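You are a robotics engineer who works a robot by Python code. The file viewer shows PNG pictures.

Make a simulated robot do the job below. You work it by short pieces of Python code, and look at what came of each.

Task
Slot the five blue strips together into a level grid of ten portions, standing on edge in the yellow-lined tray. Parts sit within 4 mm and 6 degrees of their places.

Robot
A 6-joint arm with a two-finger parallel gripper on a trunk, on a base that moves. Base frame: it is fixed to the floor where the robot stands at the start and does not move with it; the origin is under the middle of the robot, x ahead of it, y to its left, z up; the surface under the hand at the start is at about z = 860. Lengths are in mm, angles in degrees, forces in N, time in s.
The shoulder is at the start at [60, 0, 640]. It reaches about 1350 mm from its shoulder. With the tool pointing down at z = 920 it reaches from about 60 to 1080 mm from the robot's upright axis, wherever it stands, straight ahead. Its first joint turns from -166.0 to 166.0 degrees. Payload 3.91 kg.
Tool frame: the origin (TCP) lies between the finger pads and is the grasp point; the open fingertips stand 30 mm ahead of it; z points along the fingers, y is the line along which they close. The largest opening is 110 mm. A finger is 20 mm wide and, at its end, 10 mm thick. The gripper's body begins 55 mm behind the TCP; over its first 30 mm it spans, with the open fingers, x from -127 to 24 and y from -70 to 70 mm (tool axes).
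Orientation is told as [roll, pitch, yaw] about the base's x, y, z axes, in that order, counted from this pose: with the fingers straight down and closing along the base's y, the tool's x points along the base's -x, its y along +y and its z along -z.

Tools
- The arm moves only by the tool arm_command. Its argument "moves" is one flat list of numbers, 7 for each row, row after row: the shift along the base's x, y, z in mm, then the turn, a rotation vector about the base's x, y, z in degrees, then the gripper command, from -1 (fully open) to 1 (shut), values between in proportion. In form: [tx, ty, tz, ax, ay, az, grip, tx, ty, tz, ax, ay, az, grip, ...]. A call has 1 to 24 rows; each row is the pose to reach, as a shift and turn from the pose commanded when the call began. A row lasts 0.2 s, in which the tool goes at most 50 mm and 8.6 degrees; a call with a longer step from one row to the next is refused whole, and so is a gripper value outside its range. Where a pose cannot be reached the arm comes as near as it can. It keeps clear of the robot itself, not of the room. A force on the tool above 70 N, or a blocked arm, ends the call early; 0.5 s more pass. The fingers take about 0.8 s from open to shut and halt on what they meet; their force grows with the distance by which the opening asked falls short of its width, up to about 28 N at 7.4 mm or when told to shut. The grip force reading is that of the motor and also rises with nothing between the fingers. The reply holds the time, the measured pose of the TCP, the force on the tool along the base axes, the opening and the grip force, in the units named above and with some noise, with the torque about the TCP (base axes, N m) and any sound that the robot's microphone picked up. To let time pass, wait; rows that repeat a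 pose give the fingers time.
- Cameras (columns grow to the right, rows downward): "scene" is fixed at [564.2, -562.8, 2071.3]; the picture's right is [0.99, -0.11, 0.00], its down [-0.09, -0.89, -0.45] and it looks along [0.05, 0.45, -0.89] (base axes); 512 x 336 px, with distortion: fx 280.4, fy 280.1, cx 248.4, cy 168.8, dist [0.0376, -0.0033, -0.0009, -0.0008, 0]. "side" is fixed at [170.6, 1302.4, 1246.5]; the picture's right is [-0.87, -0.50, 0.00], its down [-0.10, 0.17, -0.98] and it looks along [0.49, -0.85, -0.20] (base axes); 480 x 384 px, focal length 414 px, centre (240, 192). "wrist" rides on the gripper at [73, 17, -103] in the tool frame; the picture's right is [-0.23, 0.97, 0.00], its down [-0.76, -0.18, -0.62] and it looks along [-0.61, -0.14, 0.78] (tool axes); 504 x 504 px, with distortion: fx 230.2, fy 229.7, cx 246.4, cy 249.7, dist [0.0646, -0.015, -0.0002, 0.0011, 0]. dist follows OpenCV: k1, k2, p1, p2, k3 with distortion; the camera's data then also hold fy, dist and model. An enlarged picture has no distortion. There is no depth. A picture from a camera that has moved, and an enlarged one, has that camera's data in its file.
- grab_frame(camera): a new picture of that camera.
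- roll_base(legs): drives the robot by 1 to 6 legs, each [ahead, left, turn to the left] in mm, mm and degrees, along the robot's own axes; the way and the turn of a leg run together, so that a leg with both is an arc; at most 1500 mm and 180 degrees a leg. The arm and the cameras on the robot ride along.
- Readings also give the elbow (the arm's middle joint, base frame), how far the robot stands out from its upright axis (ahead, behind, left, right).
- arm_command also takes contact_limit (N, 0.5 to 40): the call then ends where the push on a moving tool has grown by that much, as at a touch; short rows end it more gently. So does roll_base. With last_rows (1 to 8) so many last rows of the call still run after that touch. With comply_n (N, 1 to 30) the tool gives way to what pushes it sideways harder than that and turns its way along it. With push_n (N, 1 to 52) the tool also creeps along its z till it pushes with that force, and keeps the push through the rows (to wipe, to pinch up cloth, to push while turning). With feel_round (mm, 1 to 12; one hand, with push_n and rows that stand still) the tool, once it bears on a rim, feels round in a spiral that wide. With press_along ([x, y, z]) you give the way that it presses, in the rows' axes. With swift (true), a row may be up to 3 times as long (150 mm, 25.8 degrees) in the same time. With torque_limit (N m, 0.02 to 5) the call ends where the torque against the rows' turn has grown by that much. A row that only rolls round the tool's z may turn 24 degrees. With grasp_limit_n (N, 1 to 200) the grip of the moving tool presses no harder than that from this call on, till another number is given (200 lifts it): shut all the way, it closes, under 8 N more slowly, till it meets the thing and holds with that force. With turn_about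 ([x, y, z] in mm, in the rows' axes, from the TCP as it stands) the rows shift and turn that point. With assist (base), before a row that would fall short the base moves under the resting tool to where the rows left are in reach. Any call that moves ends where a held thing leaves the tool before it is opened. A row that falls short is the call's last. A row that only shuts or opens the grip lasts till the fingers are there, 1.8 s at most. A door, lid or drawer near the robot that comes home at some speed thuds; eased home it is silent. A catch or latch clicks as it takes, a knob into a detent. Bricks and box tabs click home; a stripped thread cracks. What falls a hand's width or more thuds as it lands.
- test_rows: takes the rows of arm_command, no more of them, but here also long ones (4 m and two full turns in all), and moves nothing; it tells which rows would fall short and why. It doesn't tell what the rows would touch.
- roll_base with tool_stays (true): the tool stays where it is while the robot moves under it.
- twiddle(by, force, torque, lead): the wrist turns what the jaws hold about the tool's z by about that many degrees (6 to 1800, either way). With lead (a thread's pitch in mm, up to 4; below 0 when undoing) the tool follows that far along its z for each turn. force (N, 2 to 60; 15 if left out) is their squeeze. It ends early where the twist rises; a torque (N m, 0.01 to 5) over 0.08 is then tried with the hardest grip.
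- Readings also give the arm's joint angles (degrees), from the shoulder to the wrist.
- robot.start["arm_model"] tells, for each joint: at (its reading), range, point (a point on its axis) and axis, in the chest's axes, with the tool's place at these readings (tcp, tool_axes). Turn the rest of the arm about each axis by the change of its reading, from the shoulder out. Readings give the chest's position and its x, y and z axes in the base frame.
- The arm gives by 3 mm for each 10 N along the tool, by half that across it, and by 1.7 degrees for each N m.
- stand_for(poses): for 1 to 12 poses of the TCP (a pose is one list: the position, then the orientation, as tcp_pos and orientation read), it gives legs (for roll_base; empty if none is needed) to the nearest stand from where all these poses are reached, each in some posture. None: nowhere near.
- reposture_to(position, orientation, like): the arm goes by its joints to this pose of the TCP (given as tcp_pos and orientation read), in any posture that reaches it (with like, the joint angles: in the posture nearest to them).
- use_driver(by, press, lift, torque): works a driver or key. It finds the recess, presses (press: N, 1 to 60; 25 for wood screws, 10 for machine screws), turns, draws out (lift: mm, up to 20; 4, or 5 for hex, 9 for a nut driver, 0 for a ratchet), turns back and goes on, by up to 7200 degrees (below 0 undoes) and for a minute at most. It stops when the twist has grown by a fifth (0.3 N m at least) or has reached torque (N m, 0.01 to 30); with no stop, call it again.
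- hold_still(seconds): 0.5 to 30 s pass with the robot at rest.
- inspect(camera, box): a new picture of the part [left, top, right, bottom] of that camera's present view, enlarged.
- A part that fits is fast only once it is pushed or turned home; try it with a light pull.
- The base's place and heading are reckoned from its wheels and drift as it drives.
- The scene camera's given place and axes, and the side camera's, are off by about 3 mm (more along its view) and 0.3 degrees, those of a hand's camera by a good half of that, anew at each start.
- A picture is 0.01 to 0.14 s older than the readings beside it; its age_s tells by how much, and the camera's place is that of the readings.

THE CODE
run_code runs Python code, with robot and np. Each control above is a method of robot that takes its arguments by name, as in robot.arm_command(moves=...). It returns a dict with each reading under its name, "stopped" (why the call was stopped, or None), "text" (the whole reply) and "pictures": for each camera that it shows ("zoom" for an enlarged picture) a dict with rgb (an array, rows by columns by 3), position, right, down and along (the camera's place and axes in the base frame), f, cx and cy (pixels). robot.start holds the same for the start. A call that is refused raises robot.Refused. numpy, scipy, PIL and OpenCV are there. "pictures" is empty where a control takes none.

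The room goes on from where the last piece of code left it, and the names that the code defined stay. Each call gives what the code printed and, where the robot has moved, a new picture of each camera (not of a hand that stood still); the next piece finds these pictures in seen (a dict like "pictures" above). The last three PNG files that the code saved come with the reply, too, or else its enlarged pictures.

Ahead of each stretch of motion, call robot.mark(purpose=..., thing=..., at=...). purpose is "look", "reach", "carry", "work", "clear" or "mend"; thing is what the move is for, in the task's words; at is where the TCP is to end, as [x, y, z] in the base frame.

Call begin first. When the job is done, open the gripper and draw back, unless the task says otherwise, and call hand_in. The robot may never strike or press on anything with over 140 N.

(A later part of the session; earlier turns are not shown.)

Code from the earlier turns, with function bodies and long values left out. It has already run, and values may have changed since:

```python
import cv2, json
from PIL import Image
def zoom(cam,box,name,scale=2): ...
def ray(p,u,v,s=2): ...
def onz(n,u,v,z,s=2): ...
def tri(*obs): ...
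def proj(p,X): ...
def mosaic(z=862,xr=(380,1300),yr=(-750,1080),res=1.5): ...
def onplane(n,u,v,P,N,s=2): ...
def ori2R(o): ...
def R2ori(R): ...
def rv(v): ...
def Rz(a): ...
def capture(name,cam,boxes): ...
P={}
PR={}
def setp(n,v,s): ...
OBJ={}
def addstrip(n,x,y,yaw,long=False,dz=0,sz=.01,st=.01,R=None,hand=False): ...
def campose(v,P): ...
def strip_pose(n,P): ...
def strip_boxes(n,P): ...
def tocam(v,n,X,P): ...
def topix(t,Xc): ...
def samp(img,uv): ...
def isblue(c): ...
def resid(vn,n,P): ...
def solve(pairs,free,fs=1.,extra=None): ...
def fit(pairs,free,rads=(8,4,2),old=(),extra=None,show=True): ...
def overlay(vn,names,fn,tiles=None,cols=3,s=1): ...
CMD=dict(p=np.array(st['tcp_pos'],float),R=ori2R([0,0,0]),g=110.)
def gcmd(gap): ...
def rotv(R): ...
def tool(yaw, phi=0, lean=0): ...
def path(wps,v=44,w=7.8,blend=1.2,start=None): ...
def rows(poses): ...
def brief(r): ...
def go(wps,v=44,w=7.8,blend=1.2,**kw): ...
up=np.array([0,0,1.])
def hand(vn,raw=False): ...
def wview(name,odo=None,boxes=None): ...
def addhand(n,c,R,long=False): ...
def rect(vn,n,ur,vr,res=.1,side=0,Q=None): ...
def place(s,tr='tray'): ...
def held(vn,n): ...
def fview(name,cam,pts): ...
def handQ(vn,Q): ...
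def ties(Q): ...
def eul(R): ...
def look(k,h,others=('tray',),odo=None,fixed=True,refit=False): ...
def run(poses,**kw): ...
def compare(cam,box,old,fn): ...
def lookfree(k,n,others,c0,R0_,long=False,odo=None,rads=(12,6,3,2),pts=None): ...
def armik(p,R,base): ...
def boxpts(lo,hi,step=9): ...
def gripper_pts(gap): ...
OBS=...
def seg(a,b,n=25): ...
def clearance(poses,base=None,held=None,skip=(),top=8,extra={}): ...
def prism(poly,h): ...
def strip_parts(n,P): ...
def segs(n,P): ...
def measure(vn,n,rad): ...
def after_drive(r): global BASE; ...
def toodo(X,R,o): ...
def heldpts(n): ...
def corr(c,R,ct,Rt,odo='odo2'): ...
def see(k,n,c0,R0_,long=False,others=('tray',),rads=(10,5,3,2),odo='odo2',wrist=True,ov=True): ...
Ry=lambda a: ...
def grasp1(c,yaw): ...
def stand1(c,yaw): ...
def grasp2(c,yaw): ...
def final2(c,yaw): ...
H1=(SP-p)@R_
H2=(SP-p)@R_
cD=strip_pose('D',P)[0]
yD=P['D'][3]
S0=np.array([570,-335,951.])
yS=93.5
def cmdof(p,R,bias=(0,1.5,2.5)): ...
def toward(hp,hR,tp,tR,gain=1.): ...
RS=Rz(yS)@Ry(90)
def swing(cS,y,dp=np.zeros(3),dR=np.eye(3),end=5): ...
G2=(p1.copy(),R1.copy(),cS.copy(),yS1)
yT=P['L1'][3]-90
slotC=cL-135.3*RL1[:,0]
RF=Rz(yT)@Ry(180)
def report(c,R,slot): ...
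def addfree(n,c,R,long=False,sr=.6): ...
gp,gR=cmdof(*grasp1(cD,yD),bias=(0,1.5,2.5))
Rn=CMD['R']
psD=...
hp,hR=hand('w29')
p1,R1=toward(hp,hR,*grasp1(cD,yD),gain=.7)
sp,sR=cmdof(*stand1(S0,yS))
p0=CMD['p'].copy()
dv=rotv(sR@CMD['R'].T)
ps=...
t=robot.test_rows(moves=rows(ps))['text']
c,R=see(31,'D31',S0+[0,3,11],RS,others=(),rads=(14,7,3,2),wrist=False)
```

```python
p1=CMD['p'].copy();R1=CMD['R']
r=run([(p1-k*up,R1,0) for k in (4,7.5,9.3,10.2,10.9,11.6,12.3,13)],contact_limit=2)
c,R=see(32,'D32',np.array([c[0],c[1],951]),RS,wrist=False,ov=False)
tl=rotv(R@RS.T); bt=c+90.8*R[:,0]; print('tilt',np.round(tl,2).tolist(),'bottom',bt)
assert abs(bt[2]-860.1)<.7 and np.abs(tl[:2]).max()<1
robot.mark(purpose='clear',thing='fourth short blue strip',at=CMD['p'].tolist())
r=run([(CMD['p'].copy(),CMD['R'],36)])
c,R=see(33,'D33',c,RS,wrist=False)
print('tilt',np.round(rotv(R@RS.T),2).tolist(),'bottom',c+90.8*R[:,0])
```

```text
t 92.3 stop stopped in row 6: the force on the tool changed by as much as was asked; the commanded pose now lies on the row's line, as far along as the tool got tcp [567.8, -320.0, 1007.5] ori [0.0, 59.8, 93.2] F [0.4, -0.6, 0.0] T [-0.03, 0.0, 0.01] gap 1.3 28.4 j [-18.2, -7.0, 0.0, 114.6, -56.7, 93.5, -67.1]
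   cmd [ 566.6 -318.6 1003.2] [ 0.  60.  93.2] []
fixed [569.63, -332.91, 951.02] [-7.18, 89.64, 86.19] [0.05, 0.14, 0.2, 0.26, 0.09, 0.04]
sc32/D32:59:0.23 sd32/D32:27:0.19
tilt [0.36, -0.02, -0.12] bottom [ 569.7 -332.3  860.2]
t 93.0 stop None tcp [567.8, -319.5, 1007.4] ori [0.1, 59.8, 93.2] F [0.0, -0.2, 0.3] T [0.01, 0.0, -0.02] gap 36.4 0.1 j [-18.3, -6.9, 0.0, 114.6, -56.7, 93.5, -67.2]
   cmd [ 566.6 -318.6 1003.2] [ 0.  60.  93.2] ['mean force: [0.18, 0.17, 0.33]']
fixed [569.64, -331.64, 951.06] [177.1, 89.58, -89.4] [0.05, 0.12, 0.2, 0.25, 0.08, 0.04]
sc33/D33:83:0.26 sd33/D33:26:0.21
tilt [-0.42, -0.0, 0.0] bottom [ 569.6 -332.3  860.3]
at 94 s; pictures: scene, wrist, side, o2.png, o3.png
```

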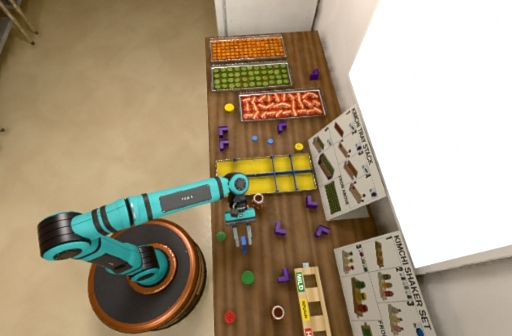

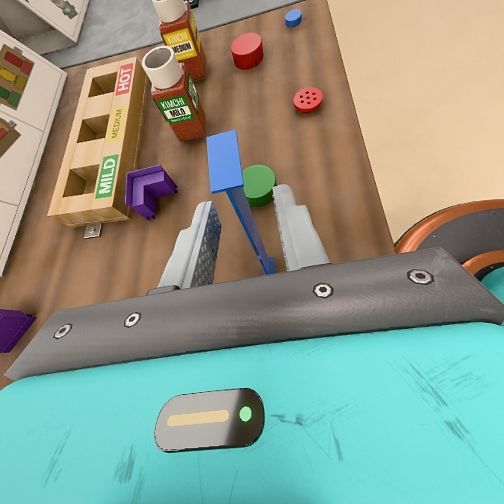

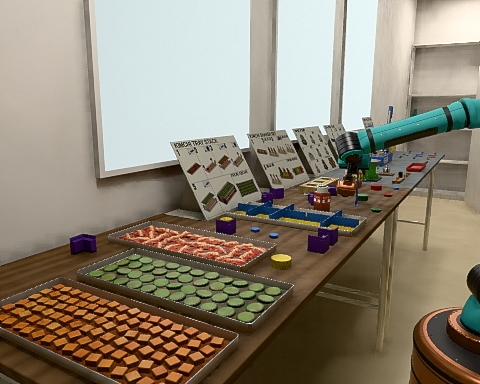

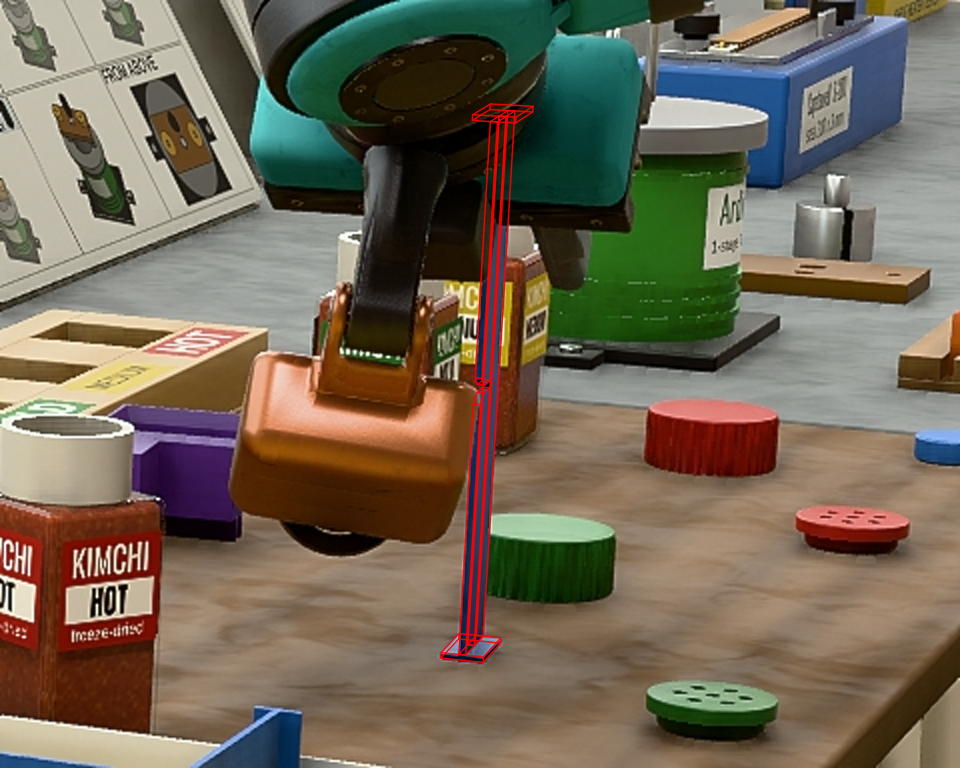

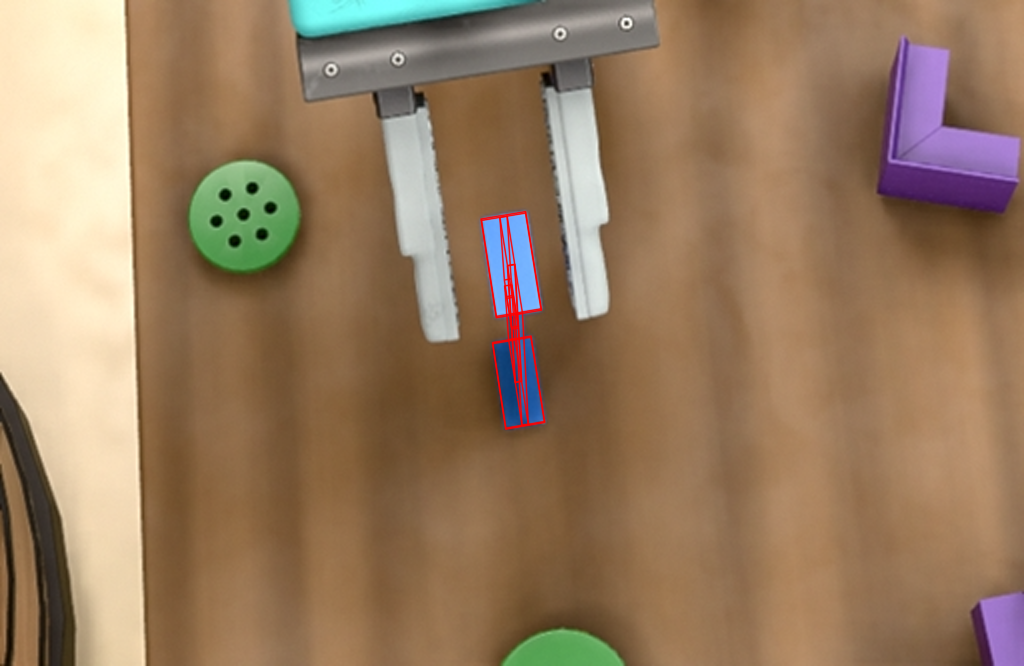

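```python
cS=np.array([569.65,-332.3,950.9]); yS2=yS-.06
g2=G2[0]+(cS-G2[2])+[-.2,-.8,0]; g2R=Rz(yS2-G2[3])@G2[1]
via,viaR=cmdof(cS+72*up,tool(yS2,5))
ps=path([(via,viaR,60),(g2,g2R,44)],w=7.8,blend=3)
n=len(ps); gs=[48,56]+[60]*(n-6)+[52,42,32,22]; ps=[(p,R_,g) for (p,R_,_),g in zip(ps,gs)]
cc=cmdof(cS,RS)[0]
clearance(ps,extra=dict(web=(cc-[2,16,88],cc+[2,16,91]),flange=(cc-[8,16,-86],cc+[8,16,94]))); t=robot.test_rows(moves=rows(ps))['text'];print(t,len(ps)); assert 'every' in t
robot.mark(purpose='reach',thing='fourth short blue strip',at=g2.tolist())
r=run(ps)
c,R=see(34,'D34',cS,RS,others=(),ov=False)
hp,hR=hand('w34'); tp,tR=grasp2(cS,yS2); print(tp-hp,np.round(rotv(tR@hR.T),2).tolist())
overlay('sd34',['D34'],'o2.png',cols=1,s=2)
```

```text
joints [ -17.7   -9.8  105.3  -54.1   83.4 -125.3] [ 26.6   1.3 114.9  61.7 108.4 -68.1] max step [3.4 1.6 1.7 7.6 3.4 4.3]
   [('fing', 'web', 7, 18), ('orange', 'hot', 14, 0), ('fing', 'flange', 21, 10), ('cam', 'gcap', 22, 18), ('body', 'flange', 25, 12), ('body', 'web', 27, 12), ('orange', 'flange', 36, 16), ('cam', 'tabA', 39, 18)]
every row is in reach 19
t 98.9 stop None tcp [570.7, -360.8, 978.6] ori [-0.6, -75.0, 93.8] F [0.0, 1.0, -0.5] T [-0.01, 0.03, -0.01] gap 22.4 0.0 j [26.7, 1.0, 0.0, 114.9, 62.0, 108.8, -125.0]
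   cmd [ 569.6 -361.3  975.4] [ -0.9 -74.7  94.1] []
fixed [569.65, -332.06, 950.96] [7.85, 89.89, 101.22] [0.16, 0.6, 0.27, 0.26, 0.41, 0.11]
tcp by camera [ 573.6 -357.5  979.2] [-0.28, -74.99, 93.86]
all   [569.67, -332.17, 950.93] [10.93, 89.95, 104.19] [0.11, 0.43, 0.21, 0.17, 0.29, 0.07]
hand [ 571.6 -357.5  979.3] [ -0.3 -75.   94. ] in tool [20.8  0.3 31.9] [ 1.9 -0.3 -0.2  0.   0.1  0. ]
sc34/D34:44:0.44 sd34/D34:41:0.05 w34/D34:28:0.08
[-0.6  2.8  1.6] [0.0, 0.09, -0.2]
at 99 s; pictures: scene, wrist, side, o2.png
```

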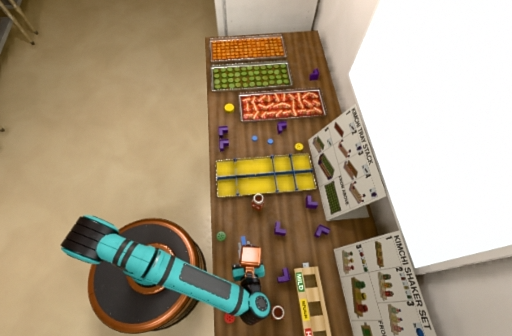

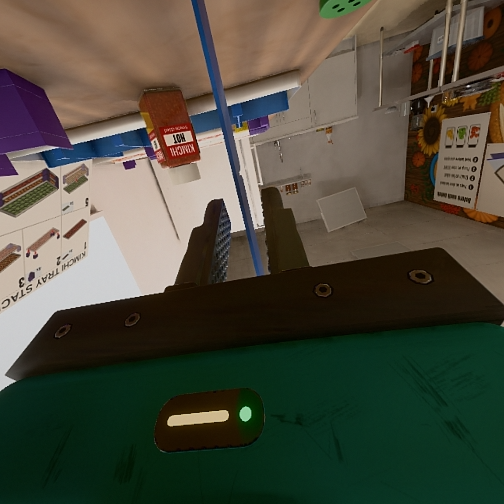

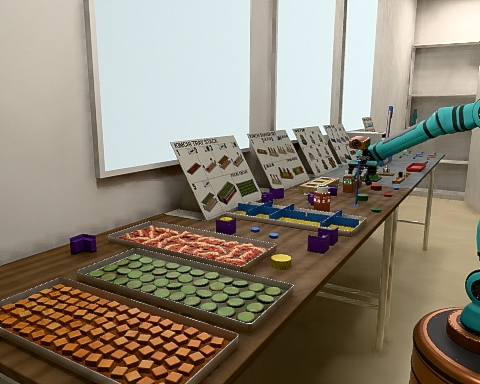

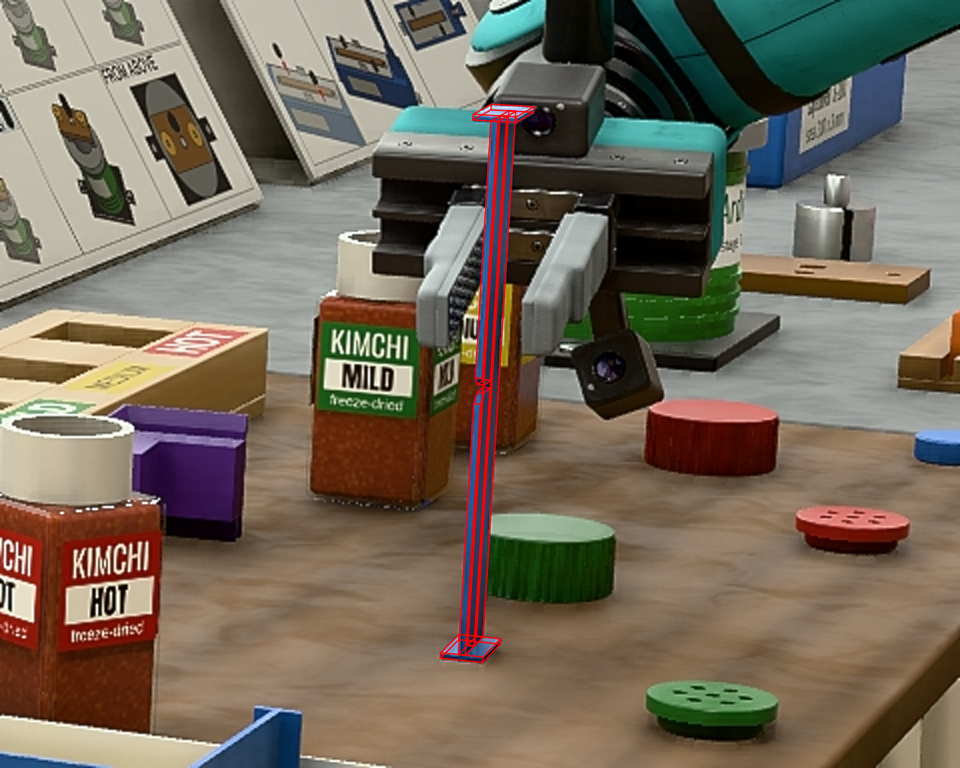

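```python
cL,RL1=strip_pose('L1',P); slotD=cL+45.0*RL1[:,0]
fp,fR=cmdof(*final2(slotD,yT),bias=(1.2,4.5,5.5))
p0=CMD['p'].copy()
ps=path([(p0+35*up,CMD['R'],0),([572,-275,1070],tool(92,38),0),([605,-45,1025],tool(yT,-9),0),(fp+82*up,fR,0),(fp+38*up,fR,0)],v=40,blend=.9,start=dict(CMD,g=0))
clearance([(p+[1,7,3],R_,g) for p,R_,g in ps],held=H2); t=robot.test_rows(moves=rows(ps))['text'];print(t,len(ps)); assert 'every' in t
dmin=min(np.linalg.norm(np.maximum(np.maximum(OBS['hot'][0]-X,X-OBS['hot'][1]),0),axis=1).min() for X in [H2@R_.T+p+[1,7,3] for p,R_,g in ps]); print(dmin); assert dmin>16
r=run([(p0,CMD['R'],0)])
assert r['finger_gap']>.4
robot.mark(purpose='carry',thing='fourth short blue strip',at=fp.tolist())
r=run(ps)
c,R=see(35,'D35',slotD+38*up,RF,others=('tray','L1','B1','A1'),rads=(10,6,3,2)); report(c,R,slotD)
```

```text
joints [ -33.5   -8.    89.   -12.4   84.6 -123. ] [ 25.9  10.8 113.7  62.7 108.9 -53.8] max step [6.7 3.5 2.3 7.6 3.8 7.4]
   [('held', 'hot', -1, 13), ('held', 'grid', 4, 16), ('fing', 'grid', 10, 16), ('held', 'tabA', 14, 0), ('held', 'ytray', 19, 16), ('fing', 'ytray', 25, 16), ('cam', 'gcap', 38, 0), ('fing', 'tabA', 45, 16)]
every row is in reach 17
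0.0
Traceback (most recent call last):
  File "code55", line 7, in <module>
    dmin=min(np.linalg.norm(np.maximum(np.maximum(OBS['hot'][0]-X,X-OBS['hot'][1]),0),axis=1).min() for X in [H2@R_.T+p+[1,7,3] for p,R_,g in ps]); print(dmin); assert dmin>16
                                                                                                                                                                        ^^^^^^^
AssertionError
at 99 s; pictures: scene, wrist, side
```

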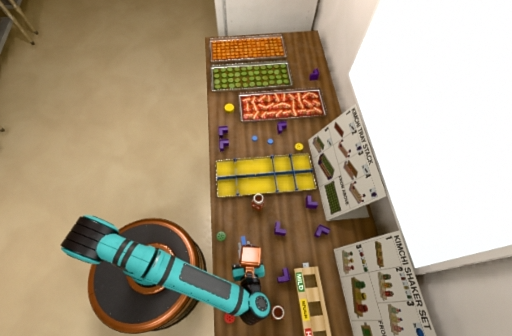

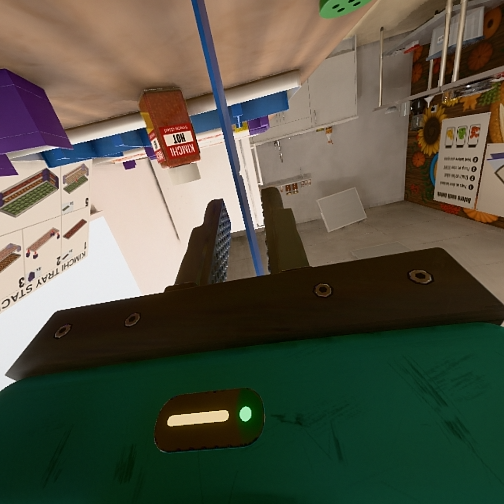

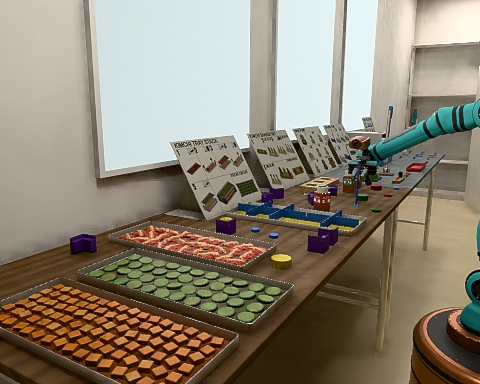

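```python
ps=path([(p0+35*up,CMD['R'],0),([572,-275,1080],tool(92,38),0),([625,-10,1055],tool(yT,-12),0),(fp+95*up,fR,0),(fp+38*up,fR,0)],v=40,blend=.9,start=dict(CMD,g=0))
clearance([(p+[1,7,3],R_,g) for p,R_,g in ps],held=H2); t=robot.test_rows(moves=rows(ps))['text'];print(t,len(ps)); assert 'every' in t
dmin=min(np.linalg.norm(np.maximum(np.maximum(OBS['hot'][0]-X,X-OBS['hot'][1]),0),axis=1).min() for X in [H2@R_.T+p+[1,7,3] for p,R_,g in ps]); print(dmin); assert dmin>16
r=run([(p0,CMD['R'],0)])
assert r['finger_gap']>.4
robot.mark(purpose='carry',thing='fourth short blue strip',at=fp.tolist())
r=run(ps)
c,R=see(35,'D35',slotD+38*up,RF,others=('tray','L1','B1','A1'),rads=(10,6,3,2)); report(c,R,slotD)
```

```text
joints [ -33.5   -7.9   86.5  -12.4   85.7 -123. ] [ 25.9  10.8 113.6  62.7 108.9 -53.8] max step [6.9 3.3 3.2 7.5 3.8 7.3]
   [('held', 'grid', 4, 16), ('fing', 'grid', 10, 16), ('held', 'tabA', 15, 0), ('held', 'hot', 18, 14), ('held', 'ytray', 19, 16), ('fing', 'ytray', 25, 16), ('cam', 'gcap', 39, 0), ('fing', 'tabA', 45, 16)]
every row is in reach 17
17.85848915849296
t 99.4 stop None tcp [570.8, -360.4, 978.5] ori [-0.4, -75.2, 93.6] F [-0.2, -0.4, 0.5] T [-0.03, 0.04, -0.01] gap 0.8 28.3 j [26.7, 1.0, 0.0, 114.9, 62.0, 108.8, -124.9]
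   cmd [ 569.6 -361.3  975.4] [ -0.9 -74.7  94.1] ['mean force: [0.0, -0.01, 0.23]']
t 104.2 stop None tcp [656.5, 20.9, 938.1] ori [0.2, 14.5, 88.9] F [-1.2, 0.7, -0.9] T [-0.02, -0.01, 0.01] gap 0.7 27.8 j [-32.7, 9.9, 0.0, 92.9, -12.0, 85.4, -54.5]
   cmd [655.   22.2 933.9] [ 0.  15.  88.9] []
fixed [657.25, 0.25, 915.29] [-179.21, 0.1, -91.21] [0.18, 0.19, 0.16, 0.13, 0.12, 0.34]
tcp by camera [656.3  28.  940. ] [0.23, 14.52, 89.15]
all   [656.13, 0.27, 915.9] [-179.65, 0.43, -90.42] [0.05, 0.18, 0.1, 0.04, 0.08, 0.08]
hand [656.1  29.3 939.4] [ 0.2 14.5 89.1] in tool [22.3 -0.6 30. ] [ 0.7  0.8  1.  -0.  -0.   0. ]
sc35/D35:29:0.27 sd35/D35:30:0.18 w35/tray:11:1.18 w35/L1:91:0.13 w35/B1:132:0.13 w35/A1:82:0.23 w35/D35:40:0.07
err [0.31, -0.53, 36.96] rot [0.43, -0.36, 0.32]
at 104 s; pictures: scene, wrist, side, o2.png, o3.png, o1.png
```

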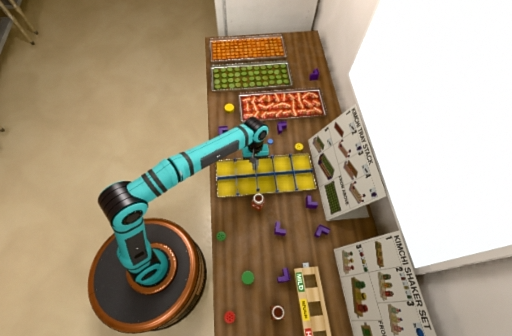

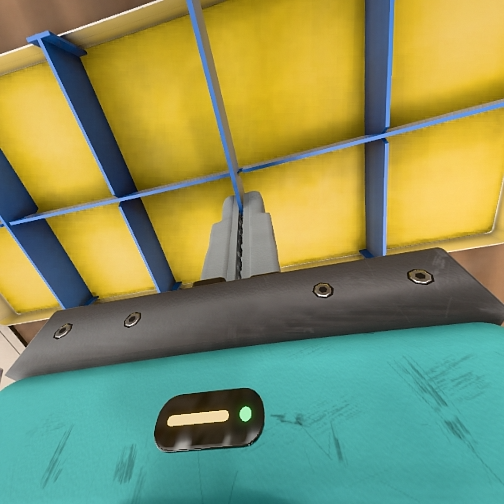

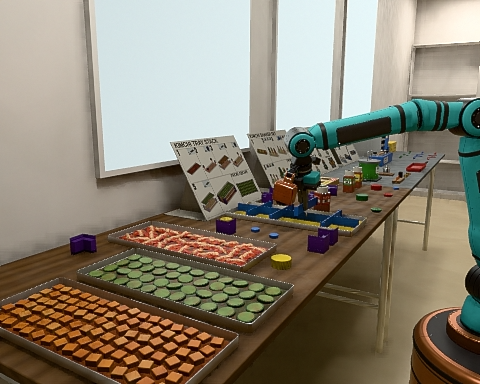

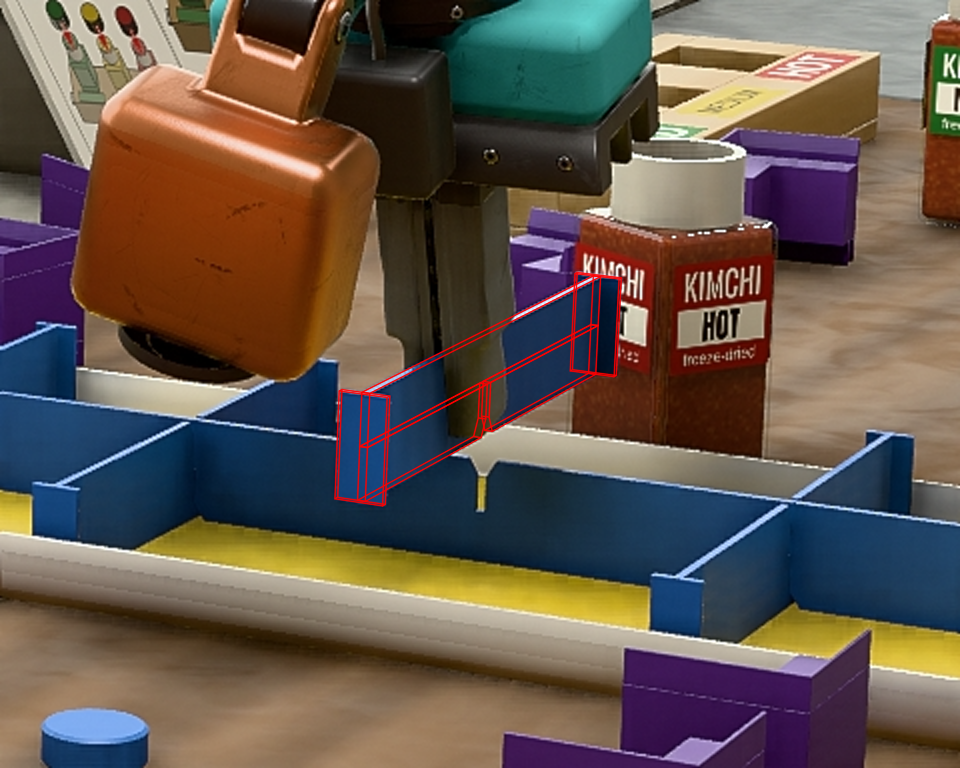

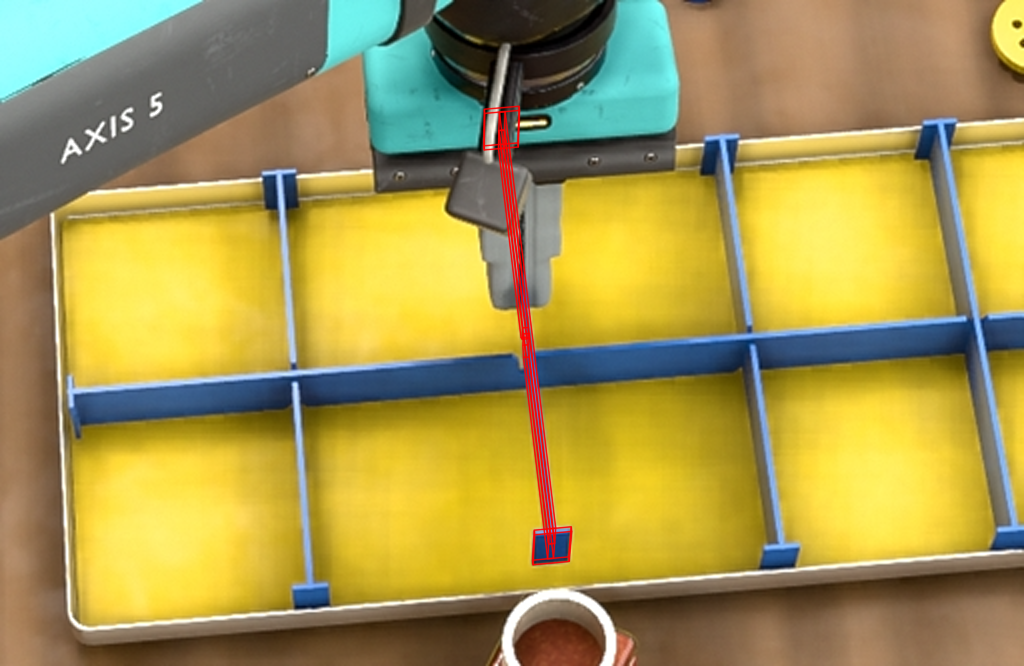

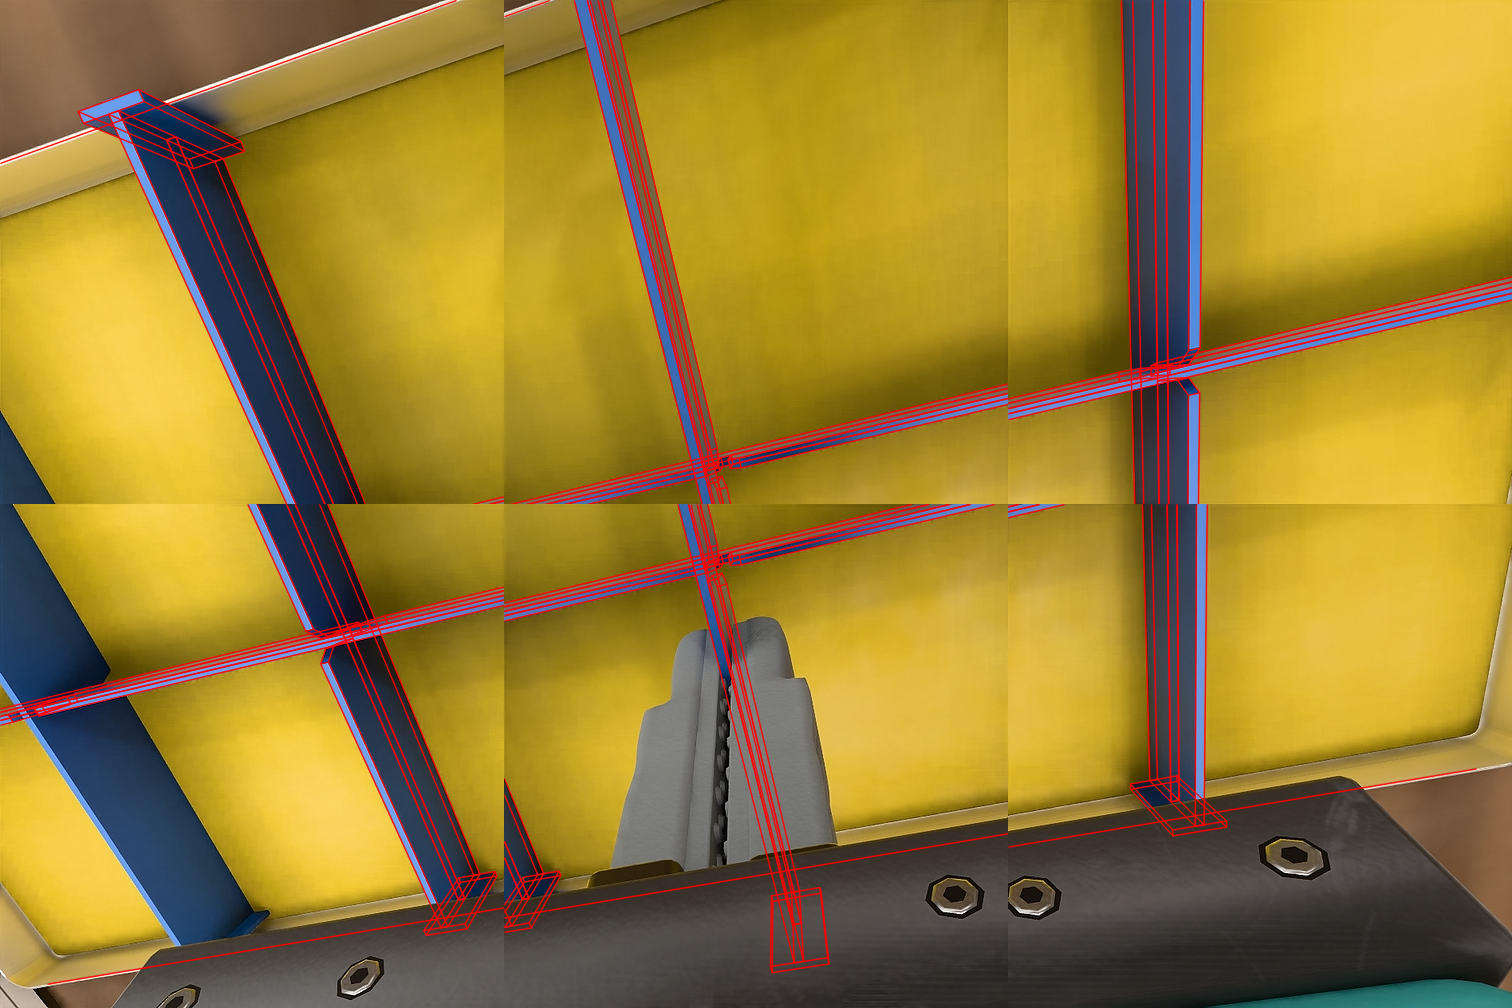

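```python
p0=CMD['p'].copy();R1=CMD['R']
r=run([(p0+[-.2*f,.7*f,-k],R1,0) for f,k in ((.25,3),(.5,7.5),(.75,12),(1,16),(1,18.8))],contact_limit=2.5)
c,R=see(36,'D36',c+CMD['p']-p0,RF,others=('tray','L1','B1','A1'),rads=(6,4,3,2)); report(c,R,slotD); print(place(-44.3))
```

```text
t 105.6 stop None tcp [656.2, 22.8, 918.9] ori [0.2, 14.5, 88.9] F [0.0, -0.7, 0.2] T [0.04, 0.0, -0.02] gap 0.7 27.9 j [-32.8, 10.2, 0.0, 94.4, -12.0, 83.7, -54.0]
   cmd [654.8  22.9 915.1] [ 0.  15.  88.9] []
fixed [655.53, 1.26, 897.67] [-179.51, 0.34, -90.45] [0.1, 0.19, 0.1, 0.07, 0.07, 0.34]
tcp by camera [656.   27.7 921.4] [0.23, 14.55, 89.19]
all   [655.49, 1.29, 897.71] [-179.64, 0.33, -90.45] [0.06, 0.17, 0.1, 0.04, 0.07, 0.08]
hand [655.4  28.1 921.1] [ 0.2 14.5 89.1] in tool [20.1 -0.6 29.4] [ 0.8  0.   0.3 -0.  -0.1  0.1]
sc36/D36:30:0.30 sd36/D36:33:0.04 w36/tray:0:0.00 w36/L1:74:0.04 w36/B1:67:0.04 w36/A1:66:0.22 w36/D36:38:0.09
err [-0.35, 0.48, 18.77] rot [0.32, -0.36, 0.3]
(array([655.8,   1.5,   0. ]), np.float64(-0.7953507327466582))
at 106 s; pictures: scene, wrist, side, o2.png, o3.png, o1.png
```

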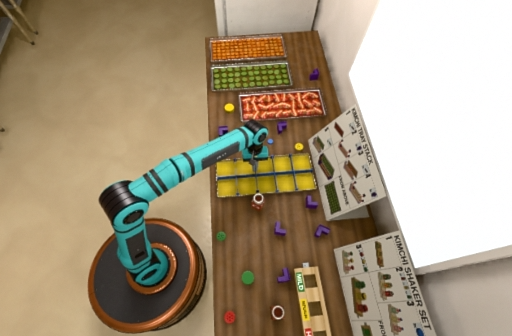

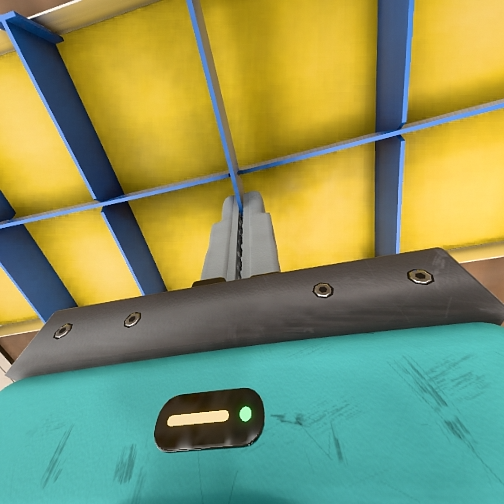

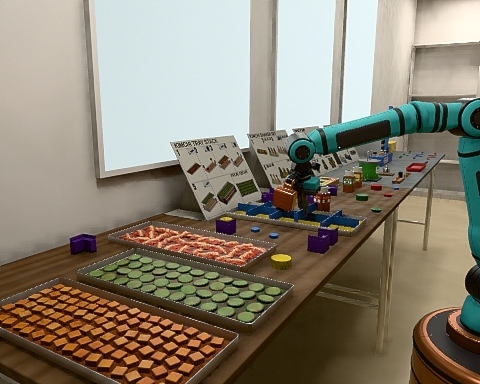

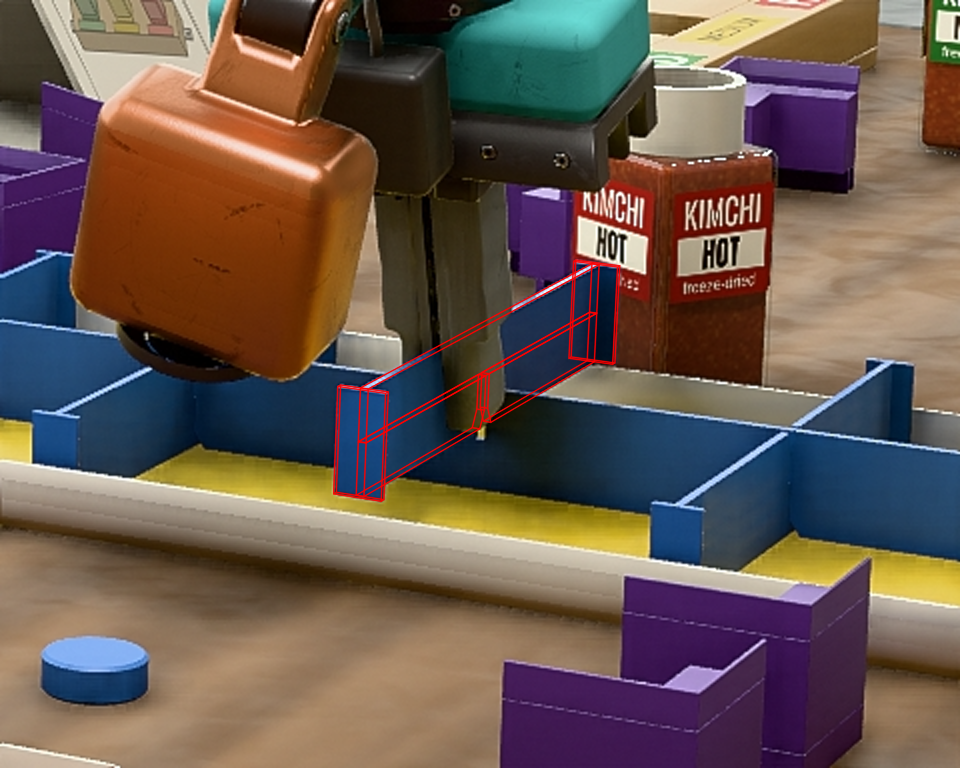

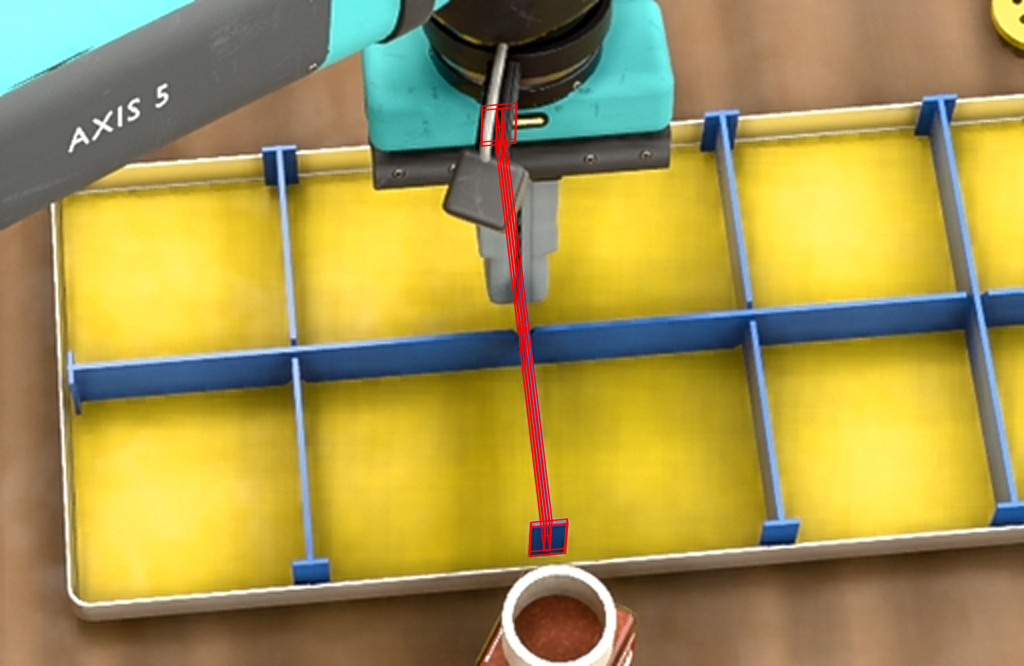

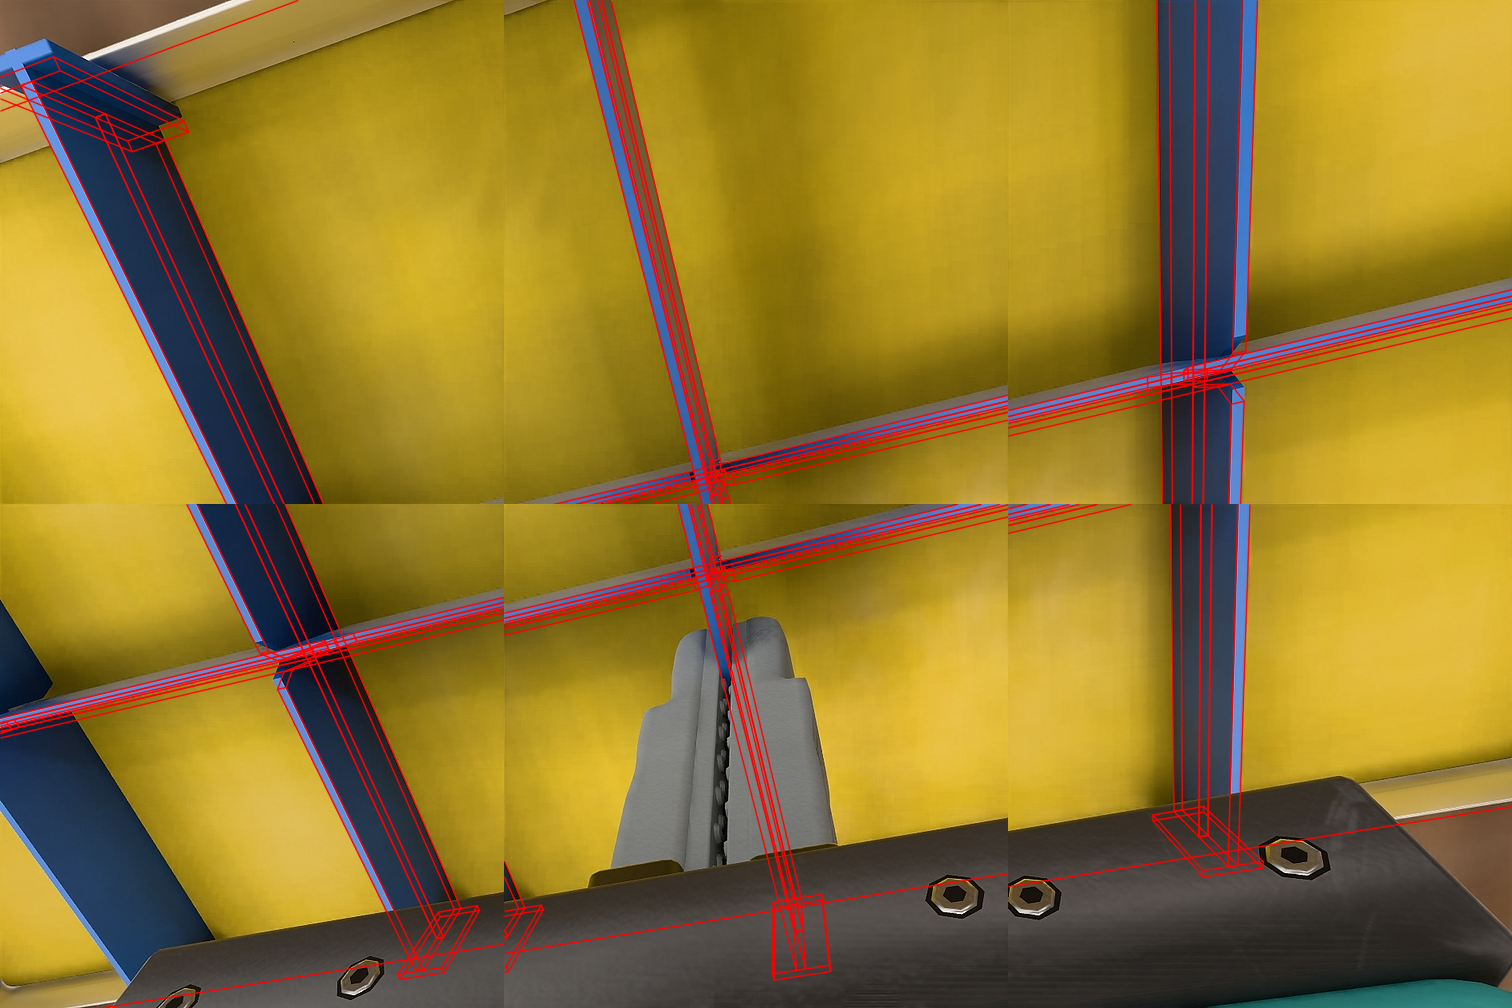

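```python
p0=CMD['p'].copy();R1=CMD['R']
robot.mark(purpose='work',thing='fourth short blue strip',at=(p0-18.7*up).tolist())
r=run([(p0+[0,-dy,-k],R1,0) for dy,k in ((0,2),(0,5),(.15,8),(.3,12),(.3,15.7),(.3,17.9),(.3,19.1),(.3,20.1),(.3,21.1))],contact_limit=4)
c,R=see(37,'D37',slotD,RF,rads=(4,3,2),wrist=False); report(c,R,slotD)
```

```text
t 108.0 stop stopped in row 9: the force on the tool changed by as much as was asked; the commanded pose now lies on the row's line, as far along as the tool got tcp [655.7, 21.7, 901.0] ori [0.2, 14.8, 89.0] F [0.4, -0.5, 1.5] T [-0.05, 0.02, 0.0] gap 0.7 27.9 j [-32.9, 10.7, 0.0, 95.9, -12.4, 82.0, -53.5]
   cmd [654.8  22.6 897.2] [ 0.  15.  88.9] []
fixed [656.16, 0.74, 878.47] [-177.9, -0.36, -90.36] [0.14, 0.4, 0.31, 0.08, 0.21, 0.36]
sc37/D37:26:0.56 sd37/D37:18:0.25
err [0.33, -0.05, -0.47] rot [-0.38, -2.09, 0.39]
at 108 s; pictures: scene, wrist, side, o2.png, o3.png
```

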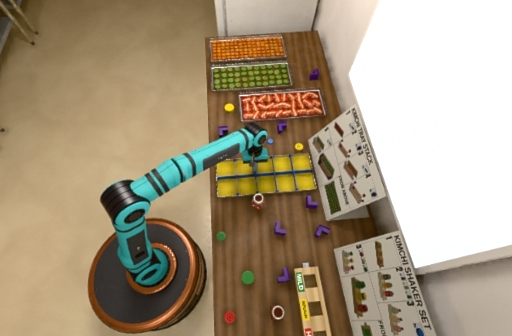

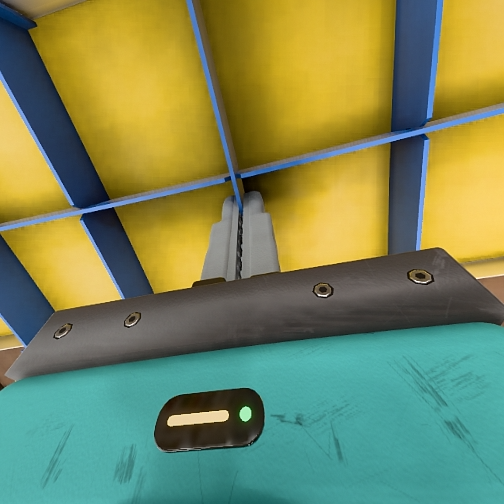

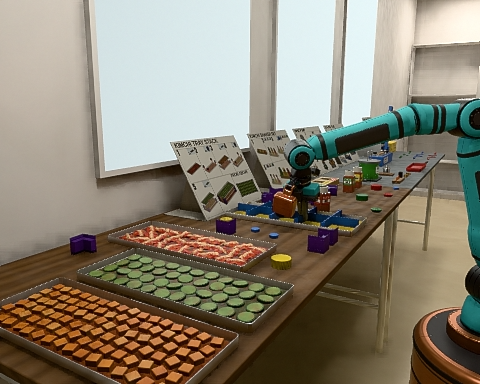

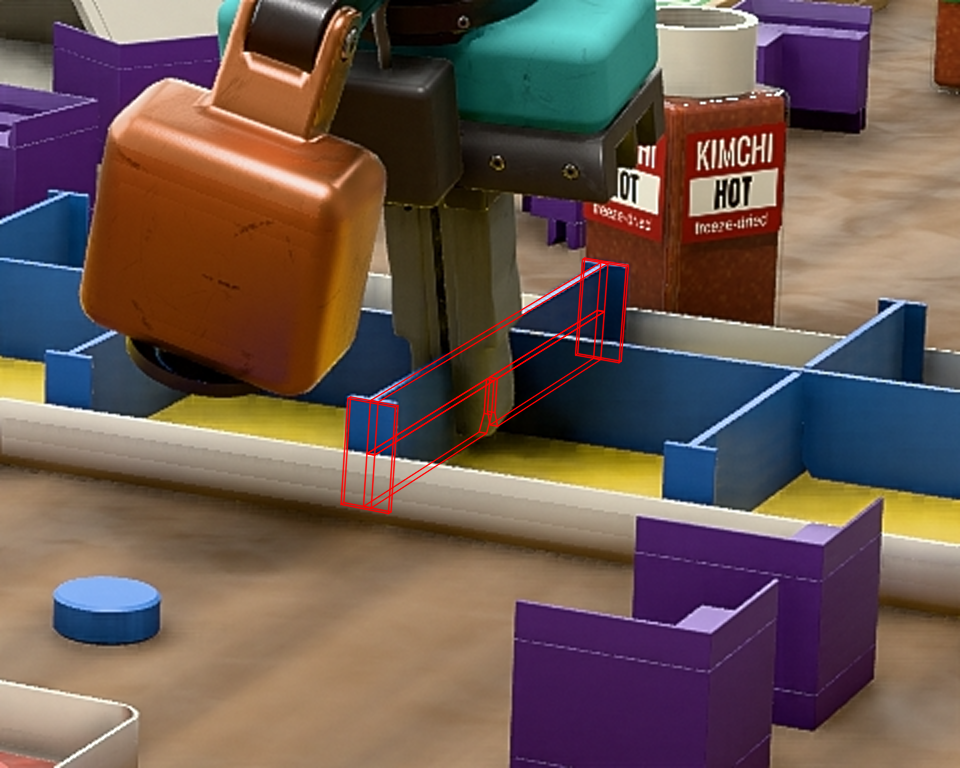

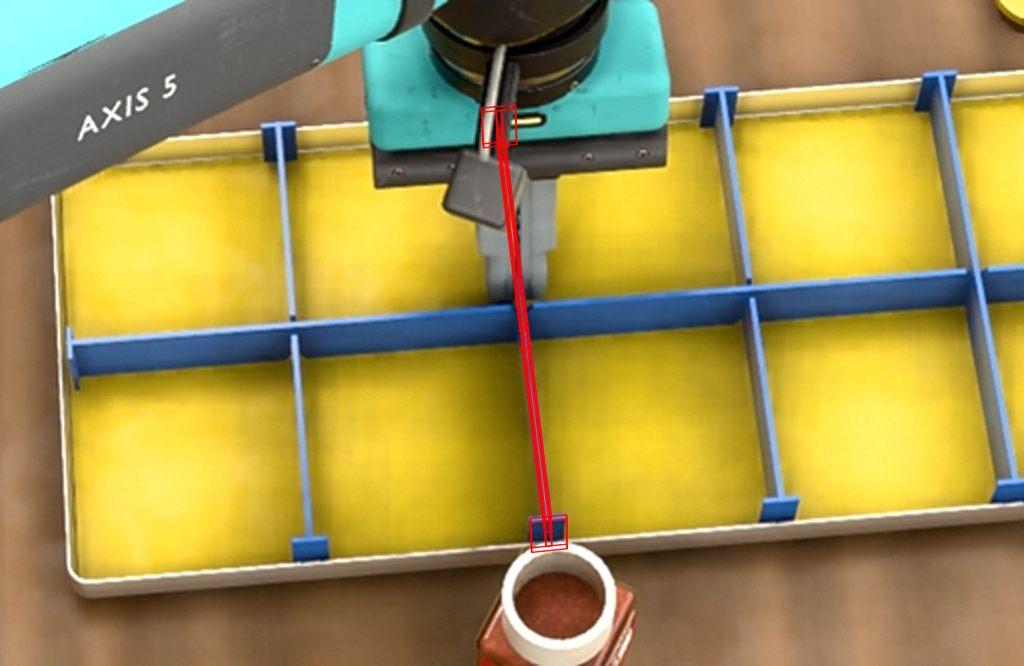

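```python
p0=CMD['p'].copy();Rn=CMD['R']; end=np.array([610,70,1110.])
robot.mark(purpose='clear',thing='fourth short blue strip',at=end.tolist())
run([(p0,Rn,16)])
ps=path([(p0+62*up,Rn,30),(end,tool(89),110)],blend=.7); clearance(ps,skip=(('fing','grid'),('fing','ytray')))
r=run(ps)
fview('sc38','scene',[[600,0,880],[800,0,880]]);fview('sd38','side',[[580,0,880],[820,0,880]])
addfree('D1',slotD,RF);OBJ['D1']['slots']=True
for n in('A1','B1','L1'): PR[n][1][4:]=.6
setp('tray2',P['tray'],[5,5,.01,2,.01,.01])
names=['A1','D1','B1','C1','L1']
fit([(v,n) for v in('sc38','sd38') for n in names+['tray2']],names+['tray2'],rads=(3,2),show=False)
print('tray',P['tray'],P['tray2'])
for n in names:
    c,R=strip_pose(n,P); print(n,np.round(Rz(-P['tray2'][3])@(c-[P['tray2'][0],P['tray2'][1],879]),2).tolist(),eul(R))
zoom('scene',[208,140,328,218],'o1'); zoom('side',[215,165,375,293],'o2')
a=robot.start['pictures']['scene']['rgb'];b=robot.grab_frame(camera='scene')['pictures']['scene']['rgb']
Image.fromarray(cv2.resize(np.hstack([a[:,190:400],b[:,190:400],np.clip(np.abs(a.astype(int)-b)*2,0,255)[:,190:400]]).astype(np.uint8),None,fx=2.5,fy=2.5,interpolation=cv2.INTER_CUBIC)).save('o3.png')
```

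```text
t 108.7 stop None tcp [655.5, 21.8, 900.8] ori [0.2, 14.9, 89.0] F [-0.4, -0.6, 1.2] T [0.01, 0.03, 0.02] gap 16.0 0.0 j [-32.9, 10.7, 0.0, 95.9, -12.4, 82.1, -53.5]
   cmd [654.8  22.6 897.2] [ 0.  15.  88.9] ['mean force: [-0.06, 0.22, 0.63]']
joints [-34.9   6.4  78.8 -12.5  83.3 -55.2] [-33.1  10.7  94.7  -0.   94.8 -53.7] max step [0.4 1.  3.2 3.  3.6 0.8]
   [('fing', 'tabA', 23, 0), ('orange', 'grid', 50, 0), ('orange', 'ytray', 64, 0), ('orange', 'p5', 65, 0), ('orange', 'tabA', 70, 0), ('body', 'grid', 73, 0), ('orange', 'd2', 73, 0), ('orange', 'd1', 74, 0)]
t 110.5 stop None tcp [608.9, 69.2, 1114.6] ori [0.2, -0.2, 89.0] F [0.2, 0.2, 0.2] T [-0.02, 0.05, 0.03] gap 109.8 0.1 j [-34.6, 6.1, 0.0, 78.4, 0.3, 95.3, -54.6]
   cmd [ 610.   70. 1110.] [-0.  0. 89.] []
tray [700.1   0.8 879.4  -0.8 226.8  94.4] [700.1   0.8 879.4  -0.8 226.8  94.4]
A1 [-134.42, -0.17, -0.01] [-0.08, 0.02, 89.1]
D1 [-43.87, -0.08, 0.05] [-177.21, -0.03, -90.31]
B1 [45.68, -0.17, 0.02] [0.32, -0.01, 89.18]
C1 [135.34, -0.73, 0.06] [179.86, 0.15, -90.62]
L1 [0.54, -0.3, -0.05] [0.32, 0.02, 179.11]
o1 4.27 times; it has an f, cx and cy of its own (333, 512, 3) 1196.2 172.7 122.8
o2 3.00 times; it has an f, cx and cy of its own (384, 480, 3) 1242.3 75.0 81.0
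at 111 s; pictures: scene, wrist, side, o1.png, o2.png, o3.png
```

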